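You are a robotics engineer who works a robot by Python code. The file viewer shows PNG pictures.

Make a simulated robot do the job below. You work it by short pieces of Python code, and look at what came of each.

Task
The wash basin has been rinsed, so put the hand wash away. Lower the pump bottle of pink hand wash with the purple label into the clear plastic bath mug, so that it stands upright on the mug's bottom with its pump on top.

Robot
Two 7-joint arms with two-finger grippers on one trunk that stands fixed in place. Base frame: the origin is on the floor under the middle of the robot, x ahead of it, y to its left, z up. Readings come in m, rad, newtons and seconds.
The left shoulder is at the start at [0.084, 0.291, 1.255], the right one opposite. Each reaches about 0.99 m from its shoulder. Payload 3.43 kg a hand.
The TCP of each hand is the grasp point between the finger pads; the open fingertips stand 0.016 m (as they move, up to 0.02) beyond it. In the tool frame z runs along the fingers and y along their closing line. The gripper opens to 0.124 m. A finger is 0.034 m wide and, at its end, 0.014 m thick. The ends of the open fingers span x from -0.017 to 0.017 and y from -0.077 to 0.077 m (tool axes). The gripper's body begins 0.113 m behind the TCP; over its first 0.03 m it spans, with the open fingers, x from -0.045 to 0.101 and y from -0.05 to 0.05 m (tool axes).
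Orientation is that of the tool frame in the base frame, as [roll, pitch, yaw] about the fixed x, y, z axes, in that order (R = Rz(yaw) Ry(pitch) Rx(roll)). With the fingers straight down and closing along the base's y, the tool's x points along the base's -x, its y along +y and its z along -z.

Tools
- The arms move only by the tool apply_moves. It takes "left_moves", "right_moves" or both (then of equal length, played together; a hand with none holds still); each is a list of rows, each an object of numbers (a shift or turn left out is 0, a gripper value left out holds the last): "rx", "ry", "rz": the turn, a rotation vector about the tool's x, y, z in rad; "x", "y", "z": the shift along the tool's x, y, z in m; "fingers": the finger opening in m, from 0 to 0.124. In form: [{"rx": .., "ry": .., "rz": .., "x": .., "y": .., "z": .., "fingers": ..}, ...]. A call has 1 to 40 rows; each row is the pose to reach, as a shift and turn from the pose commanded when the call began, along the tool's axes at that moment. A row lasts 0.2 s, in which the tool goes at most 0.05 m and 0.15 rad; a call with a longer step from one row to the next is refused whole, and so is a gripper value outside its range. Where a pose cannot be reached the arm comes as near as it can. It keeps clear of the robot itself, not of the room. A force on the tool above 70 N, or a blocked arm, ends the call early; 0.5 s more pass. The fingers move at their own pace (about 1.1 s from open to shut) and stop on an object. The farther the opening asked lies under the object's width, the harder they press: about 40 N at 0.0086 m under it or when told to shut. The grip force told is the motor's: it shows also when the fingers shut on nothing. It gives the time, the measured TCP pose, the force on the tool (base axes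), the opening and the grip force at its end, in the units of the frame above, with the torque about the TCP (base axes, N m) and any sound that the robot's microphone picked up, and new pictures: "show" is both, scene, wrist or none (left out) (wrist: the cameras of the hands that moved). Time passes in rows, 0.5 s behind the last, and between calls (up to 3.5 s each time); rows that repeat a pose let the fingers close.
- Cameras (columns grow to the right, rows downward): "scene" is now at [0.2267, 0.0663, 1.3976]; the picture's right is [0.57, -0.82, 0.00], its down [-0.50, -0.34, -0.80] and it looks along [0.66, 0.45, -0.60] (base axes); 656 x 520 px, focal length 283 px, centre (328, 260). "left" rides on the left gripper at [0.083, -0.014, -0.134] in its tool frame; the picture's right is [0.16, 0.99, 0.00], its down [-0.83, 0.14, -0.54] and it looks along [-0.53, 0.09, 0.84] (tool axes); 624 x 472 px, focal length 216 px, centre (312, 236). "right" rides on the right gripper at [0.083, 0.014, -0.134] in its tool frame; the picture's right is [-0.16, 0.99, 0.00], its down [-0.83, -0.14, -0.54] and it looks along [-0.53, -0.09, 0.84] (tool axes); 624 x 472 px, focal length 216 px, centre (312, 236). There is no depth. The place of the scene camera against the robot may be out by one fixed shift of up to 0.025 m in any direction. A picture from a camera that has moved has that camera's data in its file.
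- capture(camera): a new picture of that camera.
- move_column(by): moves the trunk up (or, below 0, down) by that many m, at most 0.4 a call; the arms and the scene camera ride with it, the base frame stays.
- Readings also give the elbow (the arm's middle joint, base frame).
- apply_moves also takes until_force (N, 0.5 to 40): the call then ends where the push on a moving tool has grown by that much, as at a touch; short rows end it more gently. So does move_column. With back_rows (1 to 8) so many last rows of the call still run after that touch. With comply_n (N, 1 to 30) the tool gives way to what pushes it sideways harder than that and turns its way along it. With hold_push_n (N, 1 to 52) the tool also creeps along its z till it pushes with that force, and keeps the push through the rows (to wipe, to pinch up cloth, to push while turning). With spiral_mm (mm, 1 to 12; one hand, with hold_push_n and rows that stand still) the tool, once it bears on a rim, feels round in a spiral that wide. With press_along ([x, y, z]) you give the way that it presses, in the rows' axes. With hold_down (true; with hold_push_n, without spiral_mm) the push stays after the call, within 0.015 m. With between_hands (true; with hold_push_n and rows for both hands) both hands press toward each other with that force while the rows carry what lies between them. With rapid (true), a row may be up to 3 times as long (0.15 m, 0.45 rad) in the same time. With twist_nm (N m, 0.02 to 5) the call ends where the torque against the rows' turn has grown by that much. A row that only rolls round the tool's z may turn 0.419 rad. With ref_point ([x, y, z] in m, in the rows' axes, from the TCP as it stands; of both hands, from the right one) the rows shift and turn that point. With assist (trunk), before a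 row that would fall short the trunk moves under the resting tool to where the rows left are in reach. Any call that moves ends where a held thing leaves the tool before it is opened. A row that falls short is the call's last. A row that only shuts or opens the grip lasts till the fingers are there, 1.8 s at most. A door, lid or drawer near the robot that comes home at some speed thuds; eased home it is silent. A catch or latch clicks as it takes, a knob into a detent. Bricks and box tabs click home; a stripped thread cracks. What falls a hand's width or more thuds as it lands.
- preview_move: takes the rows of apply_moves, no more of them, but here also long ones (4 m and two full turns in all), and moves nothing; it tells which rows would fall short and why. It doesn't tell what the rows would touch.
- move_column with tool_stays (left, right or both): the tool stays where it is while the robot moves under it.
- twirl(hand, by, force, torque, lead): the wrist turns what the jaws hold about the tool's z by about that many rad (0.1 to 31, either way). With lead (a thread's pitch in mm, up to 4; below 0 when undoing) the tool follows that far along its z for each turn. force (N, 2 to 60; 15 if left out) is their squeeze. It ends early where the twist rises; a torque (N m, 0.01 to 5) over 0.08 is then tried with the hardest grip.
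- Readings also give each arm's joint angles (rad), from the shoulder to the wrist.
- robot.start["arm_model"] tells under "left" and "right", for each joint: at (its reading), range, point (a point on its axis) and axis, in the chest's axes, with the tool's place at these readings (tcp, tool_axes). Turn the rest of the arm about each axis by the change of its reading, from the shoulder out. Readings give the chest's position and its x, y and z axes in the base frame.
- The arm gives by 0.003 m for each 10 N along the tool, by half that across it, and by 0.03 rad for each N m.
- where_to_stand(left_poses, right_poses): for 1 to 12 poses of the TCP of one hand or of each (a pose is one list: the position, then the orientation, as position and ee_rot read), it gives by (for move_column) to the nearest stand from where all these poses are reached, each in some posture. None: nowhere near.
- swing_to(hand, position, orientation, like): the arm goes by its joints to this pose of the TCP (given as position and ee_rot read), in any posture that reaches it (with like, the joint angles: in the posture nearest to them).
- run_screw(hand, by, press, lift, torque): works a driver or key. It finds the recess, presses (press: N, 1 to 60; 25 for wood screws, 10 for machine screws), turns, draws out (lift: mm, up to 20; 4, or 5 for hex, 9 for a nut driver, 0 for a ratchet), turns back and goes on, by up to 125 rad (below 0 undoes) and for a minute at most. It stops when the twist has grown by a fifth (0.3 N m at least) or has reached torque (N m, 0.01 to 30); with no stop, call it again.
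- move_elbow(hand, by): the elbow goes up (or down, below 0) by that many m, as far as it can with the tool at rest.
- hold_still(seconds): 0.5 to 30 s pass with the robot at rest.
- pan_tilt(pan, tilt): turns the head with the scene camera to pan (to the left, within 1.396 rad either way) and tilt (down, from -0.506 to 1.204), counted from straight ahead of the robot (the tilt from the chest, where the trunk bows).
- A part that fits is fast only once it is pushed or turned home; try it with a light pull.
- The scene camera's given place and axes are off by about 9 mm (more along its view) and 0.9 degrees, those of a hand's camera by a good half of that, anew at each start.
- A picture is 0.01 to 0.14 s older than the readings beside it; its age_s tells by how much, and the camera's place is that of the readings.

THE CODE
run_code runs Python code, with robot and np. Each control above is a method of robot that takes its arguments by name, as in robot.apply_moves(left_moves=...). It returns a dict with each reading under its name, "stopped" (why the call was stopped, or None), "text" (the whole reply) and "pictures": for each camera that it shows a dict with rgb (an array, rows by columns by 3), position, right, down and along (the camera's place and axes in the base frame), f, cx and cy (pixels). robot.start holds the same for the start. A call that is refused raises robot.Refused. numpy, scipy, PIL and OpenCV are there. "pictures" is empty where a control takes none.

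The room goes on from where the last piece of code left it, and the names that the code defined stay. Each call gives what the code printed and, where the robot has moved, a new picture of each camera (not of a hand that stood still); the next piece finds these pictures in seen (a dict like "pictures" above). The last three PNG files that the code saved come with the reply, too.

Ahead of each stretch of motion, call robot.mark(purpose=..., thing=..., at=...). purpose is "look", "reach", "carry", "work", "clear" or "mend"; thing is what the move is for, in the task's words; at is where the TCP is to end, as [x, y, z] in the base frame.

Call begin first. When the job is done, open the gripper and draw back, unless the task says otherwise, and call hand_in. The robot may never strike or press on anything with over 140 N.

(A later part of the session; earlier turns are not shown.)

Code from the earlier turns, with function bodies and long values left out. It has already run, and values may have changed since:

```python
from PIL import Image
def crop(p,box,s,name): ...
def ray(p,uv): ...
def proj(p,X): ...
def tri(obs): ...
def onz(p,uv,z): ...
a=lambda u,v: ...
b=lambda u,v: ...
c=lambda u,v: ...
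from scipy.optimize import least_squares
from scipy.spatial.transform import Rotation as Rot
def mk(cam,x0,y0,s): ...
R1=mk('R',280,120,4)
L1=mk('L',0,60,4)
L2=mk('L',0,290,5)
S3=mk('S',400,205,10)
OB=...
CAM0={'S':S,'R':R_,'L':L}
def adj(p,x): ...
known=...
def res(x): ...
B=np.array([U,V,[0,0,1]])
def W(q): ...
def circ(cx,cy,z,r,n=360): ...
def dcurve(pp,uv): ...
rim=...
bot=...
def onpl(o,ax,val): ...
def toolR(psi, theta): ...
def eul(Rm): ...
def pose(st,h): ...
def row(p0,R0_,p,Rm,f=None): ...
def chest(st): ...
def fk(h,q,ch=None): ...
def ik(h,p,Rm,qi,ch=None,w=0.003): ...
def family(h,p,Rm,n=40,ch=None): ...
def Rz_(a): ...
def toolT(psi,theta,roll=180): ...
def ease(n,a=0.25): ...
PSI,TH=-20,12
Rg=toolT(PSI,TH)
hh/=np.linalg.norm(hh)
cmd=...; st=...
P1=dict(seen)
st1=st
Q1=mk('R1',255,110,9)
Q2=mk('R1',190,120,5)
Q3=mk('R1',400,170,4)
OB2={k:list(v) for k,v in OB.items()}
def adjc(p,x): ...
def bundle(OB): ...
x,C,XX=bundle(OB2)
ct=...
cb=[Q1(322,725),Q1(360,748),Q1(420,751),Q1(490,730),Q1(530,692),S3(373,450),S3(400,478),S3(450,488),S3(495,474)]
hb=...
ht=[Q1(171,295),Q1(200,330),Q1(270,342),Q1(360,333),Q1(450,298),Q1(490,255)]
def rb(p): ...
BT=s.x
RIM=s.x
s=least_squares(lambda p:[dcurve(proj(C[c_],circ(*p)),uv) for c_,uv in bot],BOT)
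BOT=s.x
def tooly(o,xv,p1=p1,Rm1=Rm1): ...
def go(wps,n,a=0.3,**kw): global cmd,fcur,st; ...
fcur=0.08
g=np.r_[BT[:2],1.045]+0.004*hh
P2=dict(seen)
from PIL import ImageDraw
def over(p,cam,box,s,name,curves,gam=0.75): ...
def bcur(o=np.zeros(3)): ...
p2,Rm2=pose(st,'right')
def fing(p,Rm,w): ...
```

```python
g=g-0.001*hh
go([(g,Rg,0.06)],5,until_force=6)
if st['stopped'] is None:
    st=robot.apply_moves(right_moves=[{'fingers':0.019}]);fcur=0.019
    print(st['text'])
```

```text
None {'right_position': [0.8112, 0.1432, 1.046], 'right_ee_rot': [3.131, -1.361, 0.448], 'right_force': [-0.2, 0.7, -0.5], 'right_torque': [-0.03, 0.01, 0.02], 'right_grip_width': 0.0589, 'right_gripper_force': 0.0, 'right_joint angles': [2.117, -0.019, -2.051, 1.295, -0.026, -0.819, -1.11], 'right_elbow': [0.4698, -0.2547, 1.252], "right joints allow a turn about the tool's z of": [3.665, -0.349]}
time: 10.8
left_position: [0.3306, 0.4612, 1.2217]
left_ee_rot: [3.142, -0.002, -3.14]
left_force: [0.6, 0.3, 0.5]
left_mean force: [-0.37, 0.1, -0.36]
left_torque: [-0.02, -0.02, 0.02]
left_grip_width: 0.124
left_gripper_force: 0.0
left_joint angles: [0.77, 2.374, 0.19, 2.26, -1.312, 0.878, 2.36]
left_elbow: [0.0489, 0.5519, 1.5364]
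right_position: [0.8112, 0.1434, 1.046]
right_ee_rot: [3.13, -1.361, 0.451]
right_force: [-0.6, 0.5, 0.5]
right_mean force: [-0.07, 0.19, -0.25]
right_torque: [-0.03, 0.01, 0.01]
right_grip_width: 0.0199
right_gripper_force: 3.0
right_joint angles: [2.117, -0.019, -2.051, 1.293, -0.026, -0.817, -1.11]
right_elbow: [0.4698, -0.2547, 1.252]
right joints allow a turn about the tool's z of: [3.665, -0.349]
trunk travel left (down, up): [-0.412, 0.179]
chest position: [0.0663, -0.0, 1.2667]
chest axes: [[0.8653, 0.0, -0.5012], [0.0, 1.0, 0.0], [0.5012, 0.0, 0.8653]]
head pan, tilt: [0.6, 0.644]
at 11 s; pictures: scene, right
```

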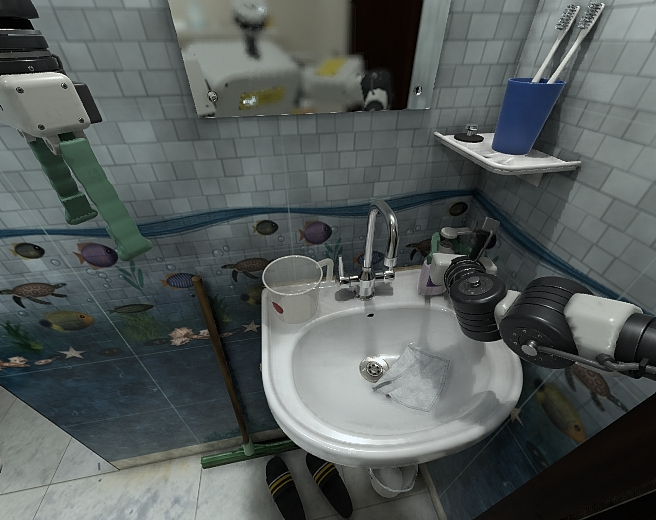

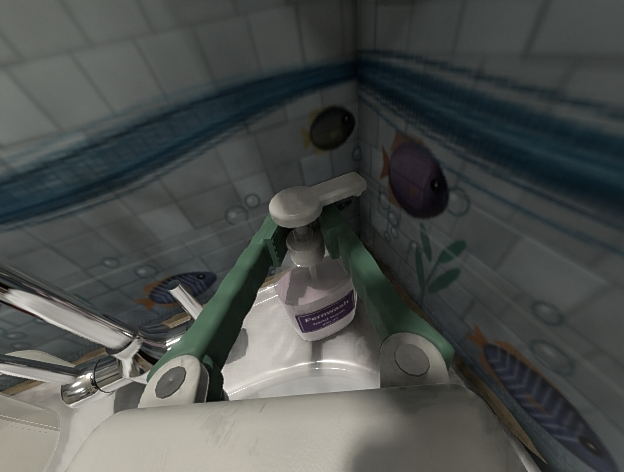

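```python
P3=dict(seen);p3,Rm3=pose(st,'right')
over(P3['right'],adjc(P3['right'],x[6:12]),(245,160,375,290),8,'a.png',bcur())
over(P3['scene'],adjc(P3['scene'],x[:6]),(405,210,515,310),9,'b.png',[])
```

```text
at 11 s; pictures: a.png, b.png
```

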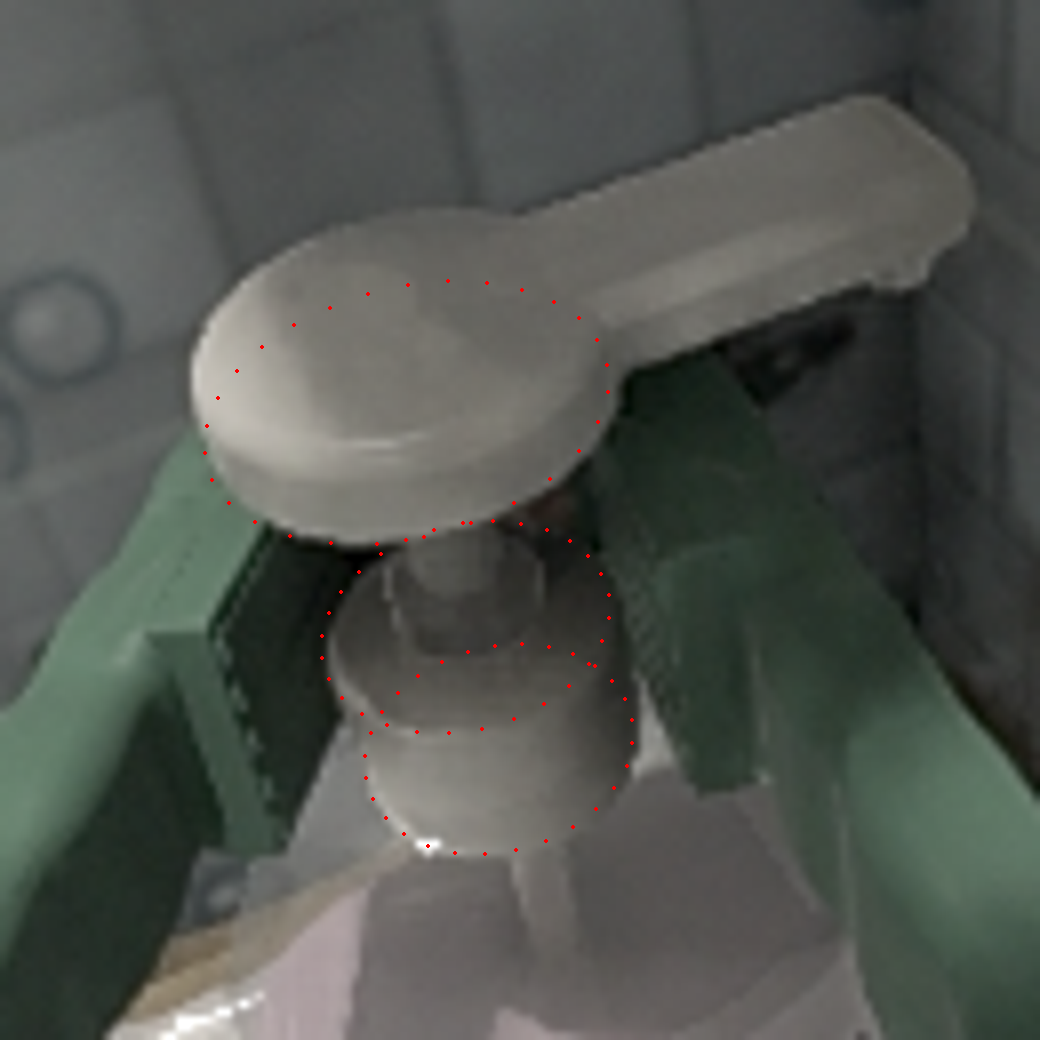

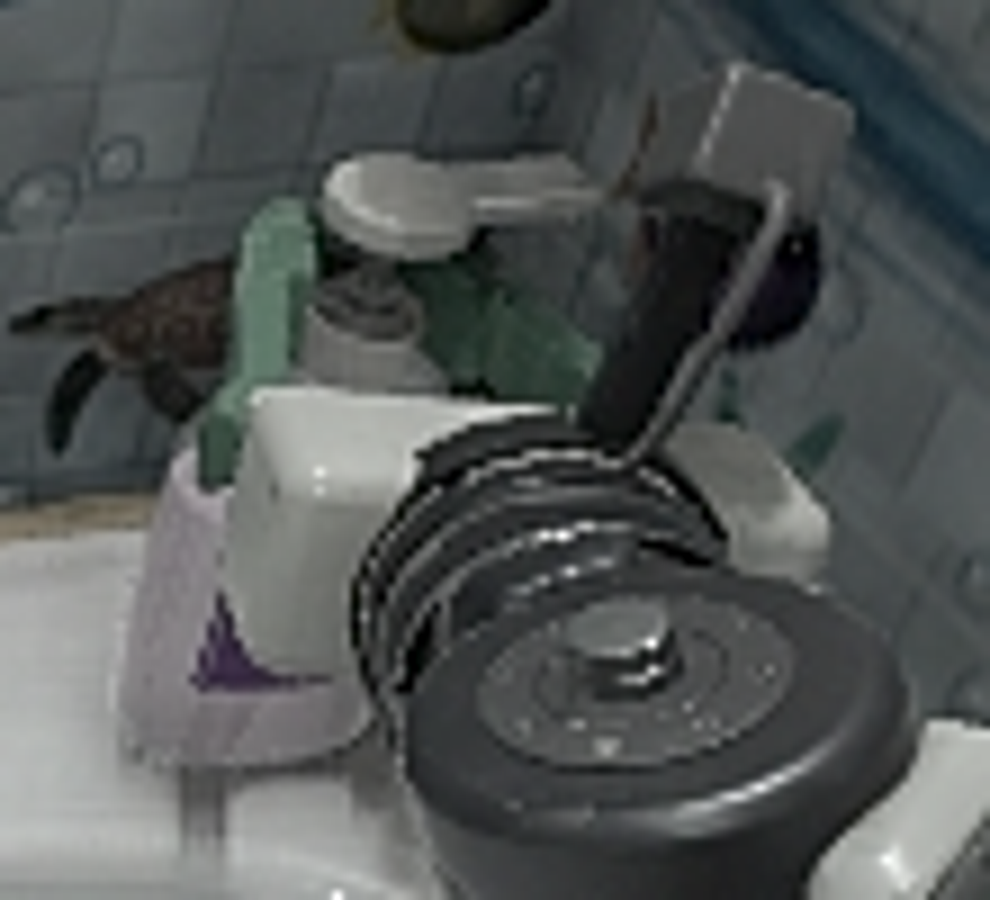

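```python
st=robot.apply_moves(right_moves=[{'fingers':0.011}]);fcur=0.011
print({k:v for k,v in st.items() if k.startswith('right')})
mugc=np.r_[(RIM[:2]+BOT[:2])/2,0]
if st['right_gripper_force']>20 and st['right_grip_width']>0.015:
    robot.mark(purpose='carry',thing='pump bottle of pink hand wash',at=[float(mugc[0]),float(mugc[1]),1.048])
    go([(g+[0,0,0.015]-0.003*hh,Rg,fcur),(g+[0,0,0.025]-0.025*hh,Rg,fcur)],5)
```

```text
{'right_position': [0.8112, 0.1434, 1.046], 'right_ee_rot': [3.126, -1.362, 0.453], 'right_force': [-0.4, -0.6, -0.9], 'right_mean force': [0.04, 0.17, 0.14], 'right_torque': [0.0, -0.02, 0.02], 'right_grip_width': 0.0199, 'right_gripper_force': 36.7, 'right_joint angles': [2.117, -0.019, -2.051, 1.293, -0.026, -0.819, -1.11], 'right_elbow': [0.4698, -0.2547, 1.252], "right joints allow a turn about the tool's z of": [3.665, -0.349]}
None {'right_position': [0.7877, 0.1315, 1.0713], 'right_ee_rot': [3.128, -1.361, 0.453], 'right_force': [0.3, 0.0, -2.6], 'right_torque': [0.0, -0.02, -0.03], 'right_grip_width': 0.0199, 'right_gripper_force': 37.2, 'right_joint angles': [2.161, 0.045, -2.005, 1.442, -0.079, -0.89, -1.103], 'right_elbow': [0.4703, -0.2821, 1.2666], "right joints allow a turn about the tool's z of": [3.665, -0.524]}
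at 13 s; pictures: scene, right
```

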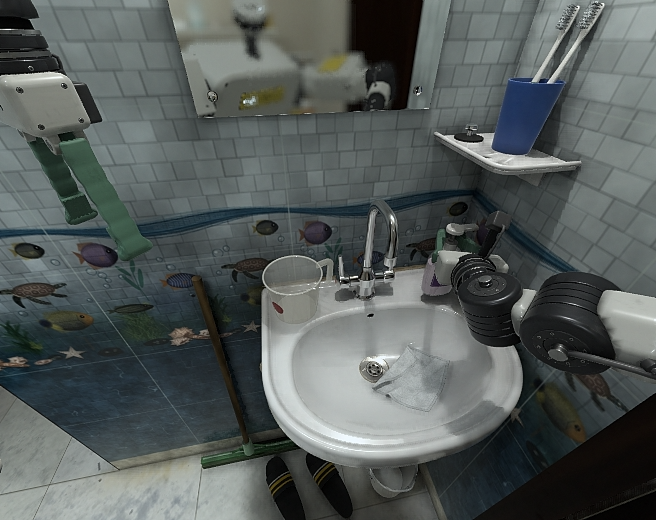

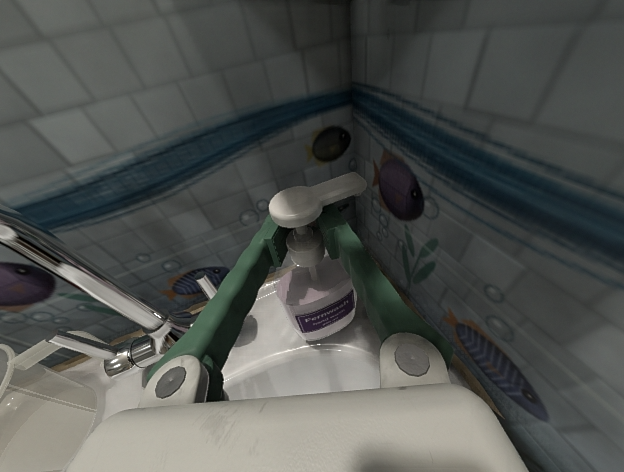

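```python
offT=Rm3.T@(np.r_[BT[:2],p3[2]]-p3);print('bottle axis in tool',offT)
Rp=toolT(8,TH)
above=mugc+[0,0,1.175]-Rp@offT
wps=[(W([0.55,-0.42,1.085]),toolT(-19,TH),fcur),(W([0.495,-0.35,1.115]),toolT(-12,TH),fcur),(W([0.495,-0.26,1.15]),toolT(-3,TH),fcur),(W([0.56,-0.18,1.175]),toolT(5,TH),fcur),(above,Rp,fcur)]
pts,rows=go(wps,24,dry=True)
sp=np.array([0.572,-0.303])
print('spout gap',min(np.linalg.norm((B@w[0])[:2]-sp) for w in pts))
print([(round(np.linalg.norm(w[0][:2]-mugc[:2]),3),round(w[0][2]-0.143,3)) for w in pts[12:]])
pv=robot.preview_move(right_moves=rows+[row(*cmd,above-[0,0,0.13],Rp)])['text'];print(pv)
if pv.startswith('every row'): go(wps,24);print(above)
```

```text
bottle axis in tool [-0.001  -0.0007 -0.0046]
spout gap 0.0873231101240143
[(np.float64(0.219), np.float64(1.007)), (np.float64(0.193), np.float64(1.016)), (np.float64(0.163), np.float64(1.026)), (np.float64(0.133), np.float64(1.031)), (np.float64(0.105), np.float64(1.032)), (np.float64(0.078), np.float64(1.032)), (np.float64(0.054), np.float64(1.032)), (np.float64(0.033), np.float64(1.032)), (np.float64(0.017), np.float64(1.032)), (np.float64(0.005), np.float64(1.032)), (np.float64(0.002), np.float64(1.032)), (np.float64(0.005), np.float64(1.032))]
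every row is in reach
None {'right_position': [0.5739, 0.3858, 1.177], 'right_ee_rot': [-3.134, -1.363, 0.912], 'right_force': [-0.3, -0.2, -2.1], 'right_torque': [0.05, -0.01, -0.01], 'right_grip_width': 0.0199, 'right_gripper_force': 36.6, 'right_joint angles': [1.958, -0.265, -1.459, 1.449, -0.274, -0.805, -1.573], 'right_elbow': [0.4425, -0.1579, 1.2082], "right joints allow a turn about the tool's z of": [0.873, 0.0]}
[0.5727 0.3856 1.175 ]
at 19 s; pictures: scene, right
```

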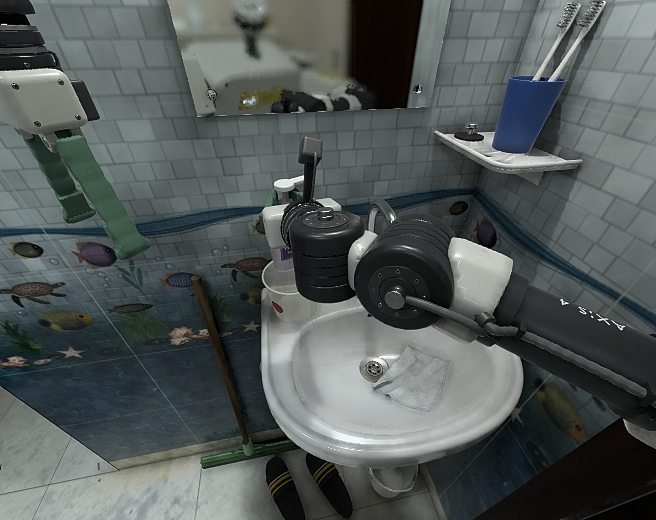

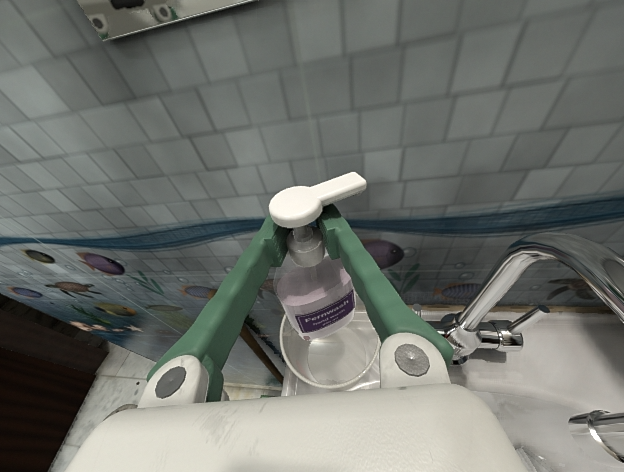

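```python
P4=dict(seen);p4,Rm4=pose(st,'right')
P4['left']=robot.capture(camera='left')['pictures']['left']
bc=p4+Rm4@(Rm3.T@(np.r_[BT[:2],0.903]-p3));print('bottle bottom',bc,mugc)
mc=[circ(*RIM,40),circ(*BOT,30)]
over(P4['right'],adjc(P4['right'],x[6:12]),(255,260,405,410),7,'a.png',mc+[bc[None]])
over(P4['left'],adjc(P4['left'],x[12:18]),(170,220,330,380),6,'b.png',mc+[bc[None]])
print(robot.preview_move(right_moves=[row(*cmd,above-[0,0,0.135*s],Rp) for s in(.25,.5,.75,1)])['text'])
print(fk('right',st['right_joint angles'],chest(st))[2]@B.T)
```

```text
bottle bottom [0.5702 0.3831 1.034 ] [0.5693 0.3823 0.    ]
every row is in reach
[[-0.0926 -0.2128  1.2544]
 [-0.1456 -0.2657  1.2544]
 [-0.0463 -0.3224  1.2388]
 [ 0.2017 -0.4276  1.2071]
 [ 0.3946 -0.2313  1.2377]
 [ 0.4407 -0.1666  1.2264]
 [ 0.494  -0.1594  1.215 ]]
at 19 s; pictures: scene, a.png, b.png
```

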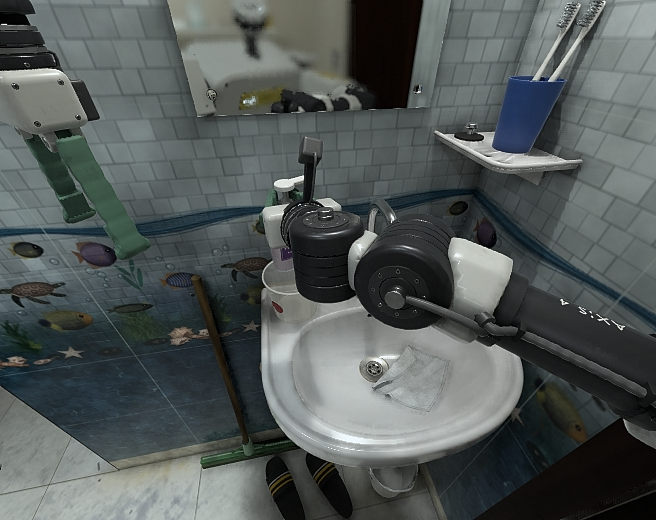

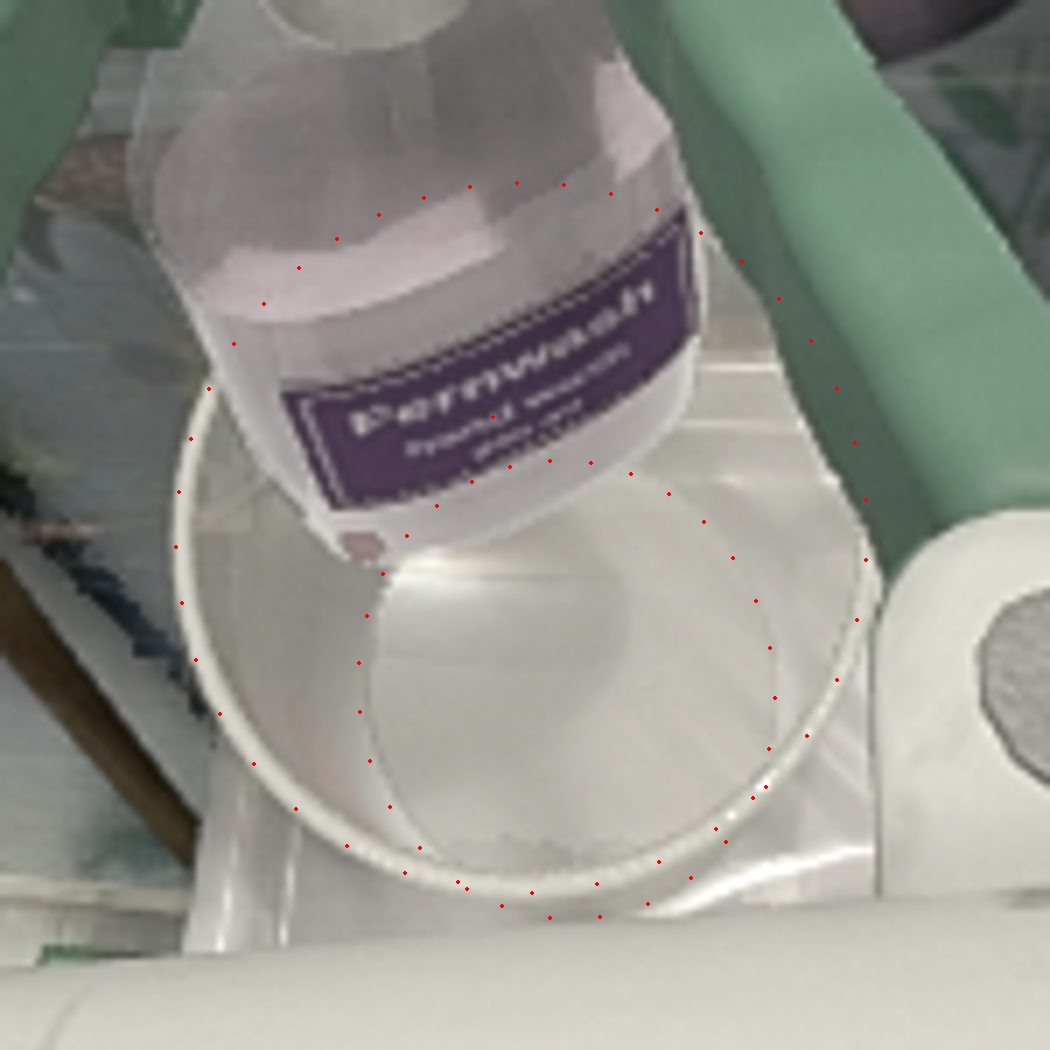

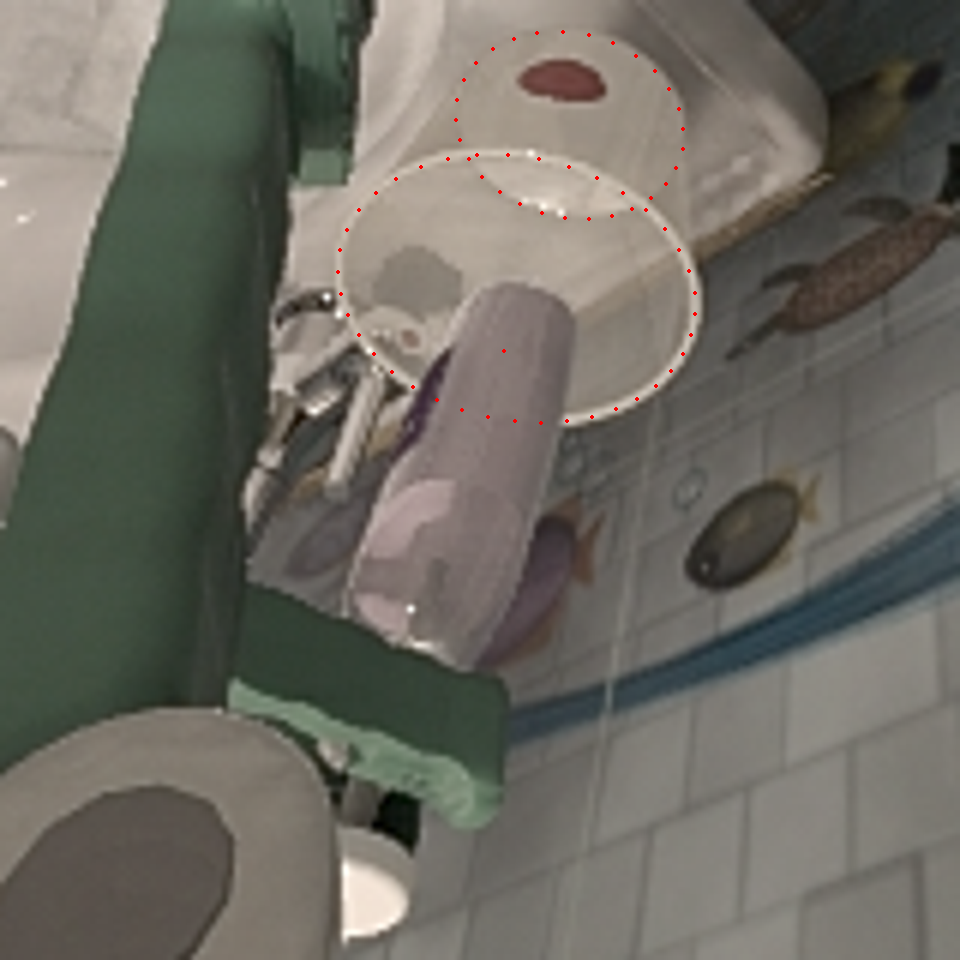

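```python
tgt=above+W([0,-0.001,0])
robot.mark(purpose='carry',thing='pump bottle of pink hand wash',at=[float(tgt[0]),float(tgt[1]),1.047])
go([(np.r_[tgt[:2],1.06],Rp,fcur)],9)
if st['stopped'] is None and st['right_force'][2]<0:
    go([(np.r_[tgt[:2],1.041],Rp,fcur)],10,a=0.05,until_force=2.5)
```

```text
None {'right_position': [0.5731, 0.3841, 1.0599], 'right_ee_rot': [-3.135, -1.363, 0.916], 'right_force': [-0.1, 0.7, -2.3], 'right_torque': [-0.01, -0.03, -0.01], 'right_grip_width': 0.0199, 'right_gripper_force': 37.3, 'right_joint angles': [1.766, -0.255, -1.646, 1.381, 0.056, -0.742, -1.81], 'right_elbow': [0.4263, -0.1618, 1.1313], "right joints allow a turn about the tool's z of": [0.873, 0.0]}
stopped in row 7 (right hand): the force on the tool changed by as much as was asked; the commanded pose now lies on the row's line, as far along as the tool got {'right_position': [0.5745, 0.3841, 1.0504], 'right_ee_rot': [-3.137, -1.363, 0.917], 'right_force': [-0.4, -0.5, -0.6], 'right_torque': [0.04, -0.04, -0.01], 'right_grip_width': 0.0199, 'right_gripper_force': 36.3, 'right_joint angles': [1.756, -0.258, -1.67, 1.367, 0.084, -0.731, -1.815], 'right_elbow': [0.4248, -0.1629, 1.1324], "right joints allow a turn about the tool's z of": [0.873, 0.0]}
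at 23 s; pictures: scene, right
```

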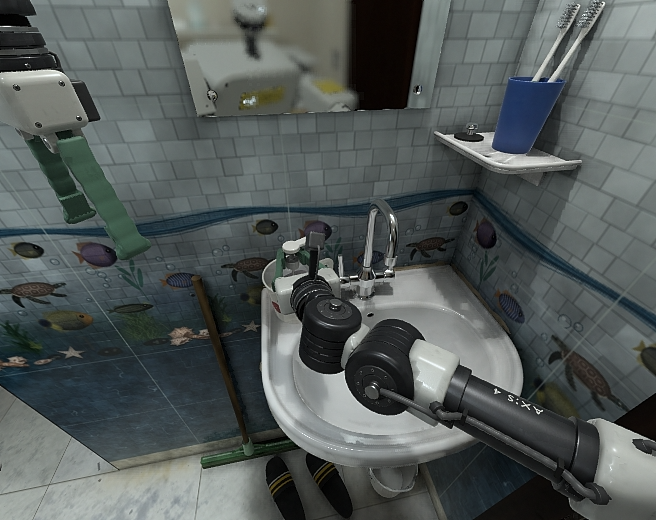

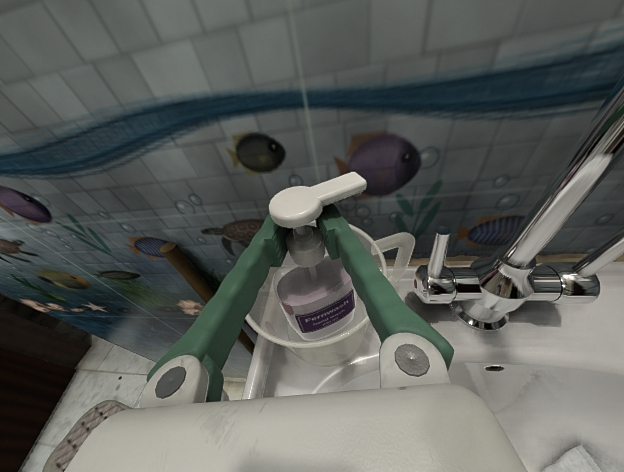

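```python
hp=np.r_[Rp[:2,2],0];hp/=np.linalg.norm(hp)
pn=np.r_[tgt[:2],st['right_position'][2]];cmd=(pn,Rp)
end=pn-0.14*hp+[0,0,0.03]
wps=[(pn-0.05*hp,Rp,0.05),(end,Rp,0.05)]
pv=robot.preview_move(right_moves=[row(*cmd,*w) for w in wps])['text'];print(pv)
robot.mark(purpose='clear',thing='pump bottle of pink hand wash',at=[float(v) for v in end])
st=robot.apply_moves(right_moves=[{'fingers':0.05}]);fcur=0.05
print({k:v for k,v in st.items() if k.startswith('right') or 'sound' in k})
if pv.startswith('every row') and st['right_grip_width']>0.044:
    go(wps,9)
P5={k:robot.capture(camera=k)['pictures'][k] for k in('left','right','scene')}
o=np.r_[mugc[:2]-BT[:2],0.004]
over(P5['right'],adjc(P5['right'],x[6:12]),(220,100,400,290),5,'a.png',mc+bcur(o))
over(P5['left'],adjc(P5['left'],x[12:18]),(190,210,320,340),7,'b.png',mc+bcur(o))
```

```text
every row is in reach
{'right_position': [0.5745, 0.3841, 1.0505], 'right_ee_rot': [-3.137, -1.363, 0.917], 'right_force': [0.1, -0.8, -0.3], 'right_mean force': [-0.05, -0.16, 0.24], 'right_torque': [0.01, 0.02, -0.01], 'right_grip_width': 0.0497, 'right_gripper_force': 0.1, 'right_joint angles': [1.756, -0.258, -1.67, 1.367, 0.084, -0.731, -1.815], 'right_elbow': [0.4248, -0.1629, 1.1324], "right joints allow a turn about the tool's z of": [0.873, 0.0]}
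None {'right_position': [0.4906, 0.2712, 1.08], 'right_ee_rot': [-3.137, -1.363, 0.917], 'right_force': [-0.4, -0.5, -0.4], 'right_torque': [-0.02, -0.01, 0.03], 'right_grip_width': 0.0497, 'right_gripper_force': 0.0, 'right_joint angles': [1.796, 0.002, -1.724, 1.944, 0.195, -1.042, -1.883], 'right_elbow': [0.4476, -0.261, 1.1371], "right joints allow a turn about the tool's z of": [1.745, -0.873]}
at 26 s; pictures: scene, right, a.png, b.png
```

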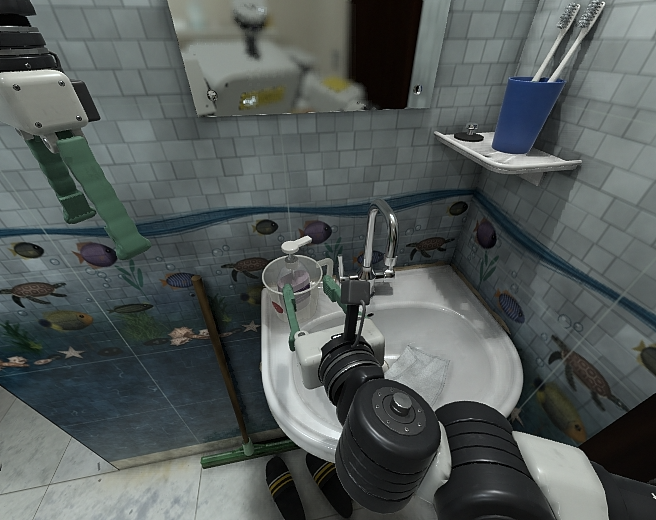

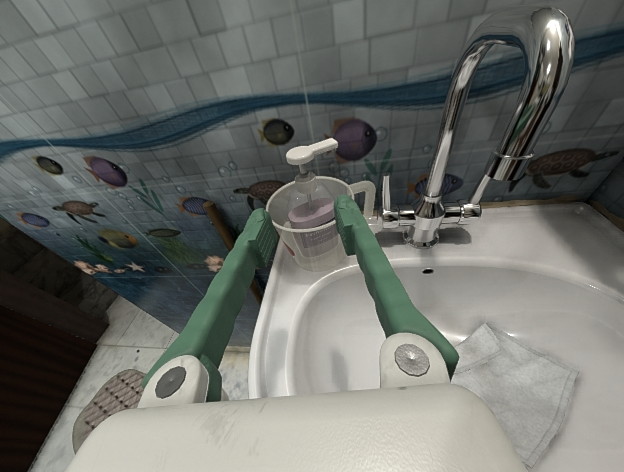

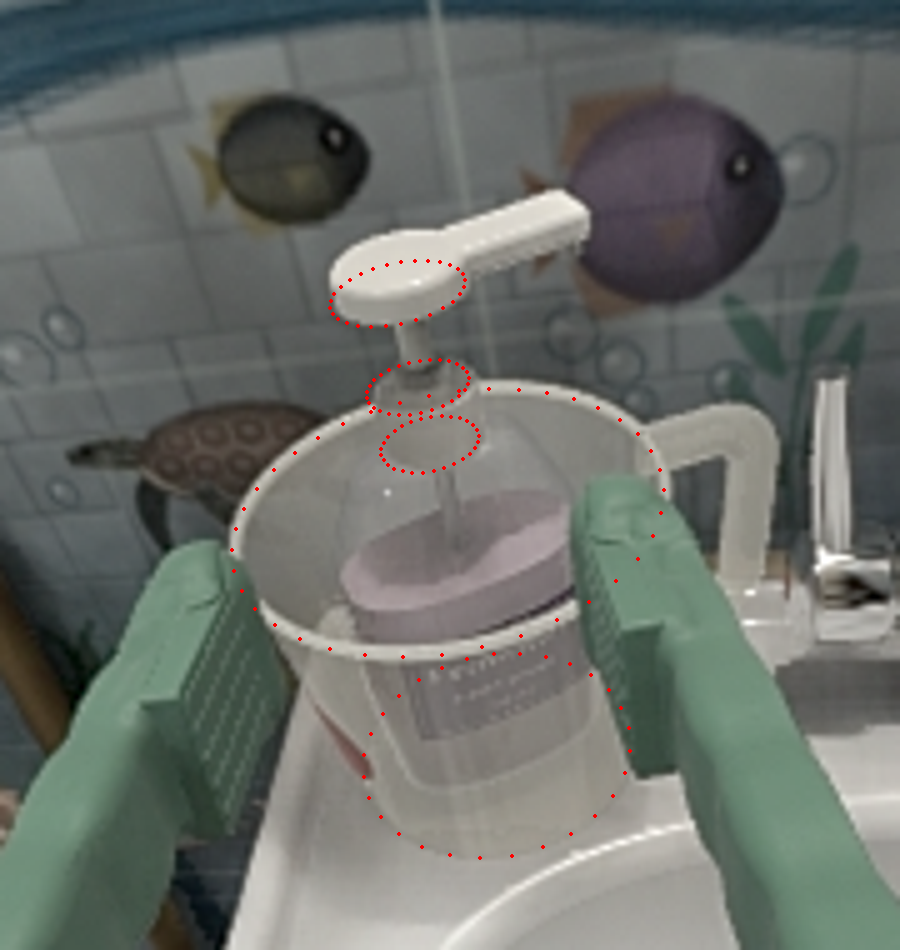

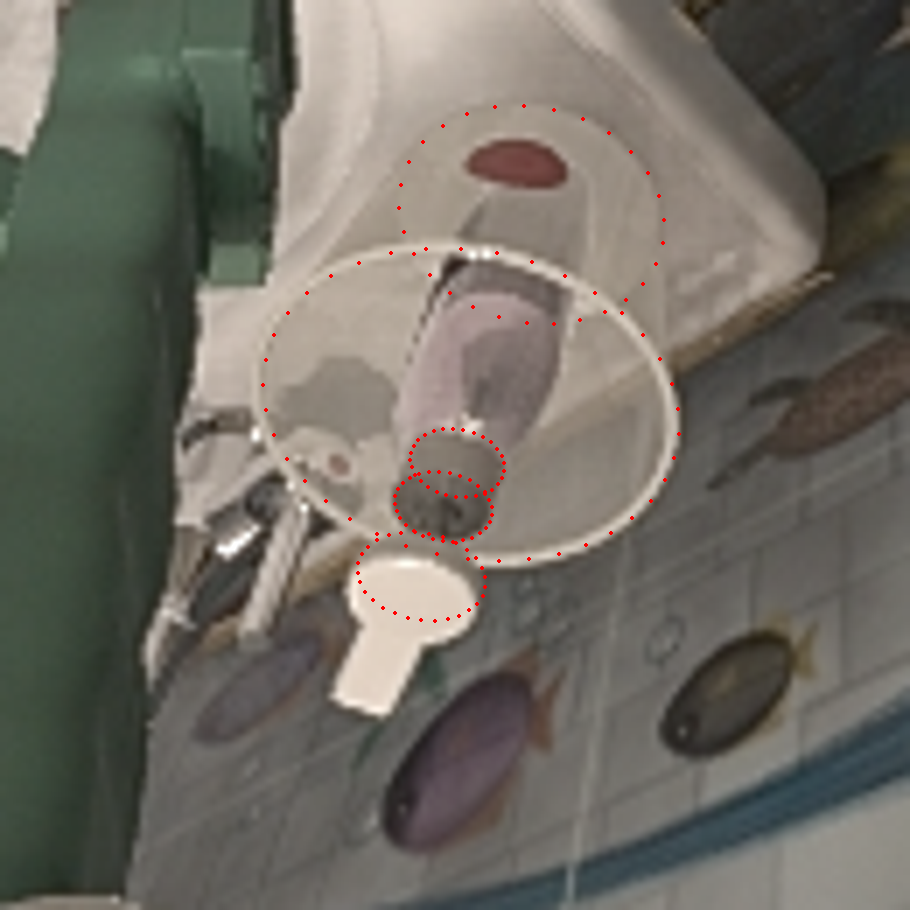

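Request:
hand_in()

```text
Handed in.
```

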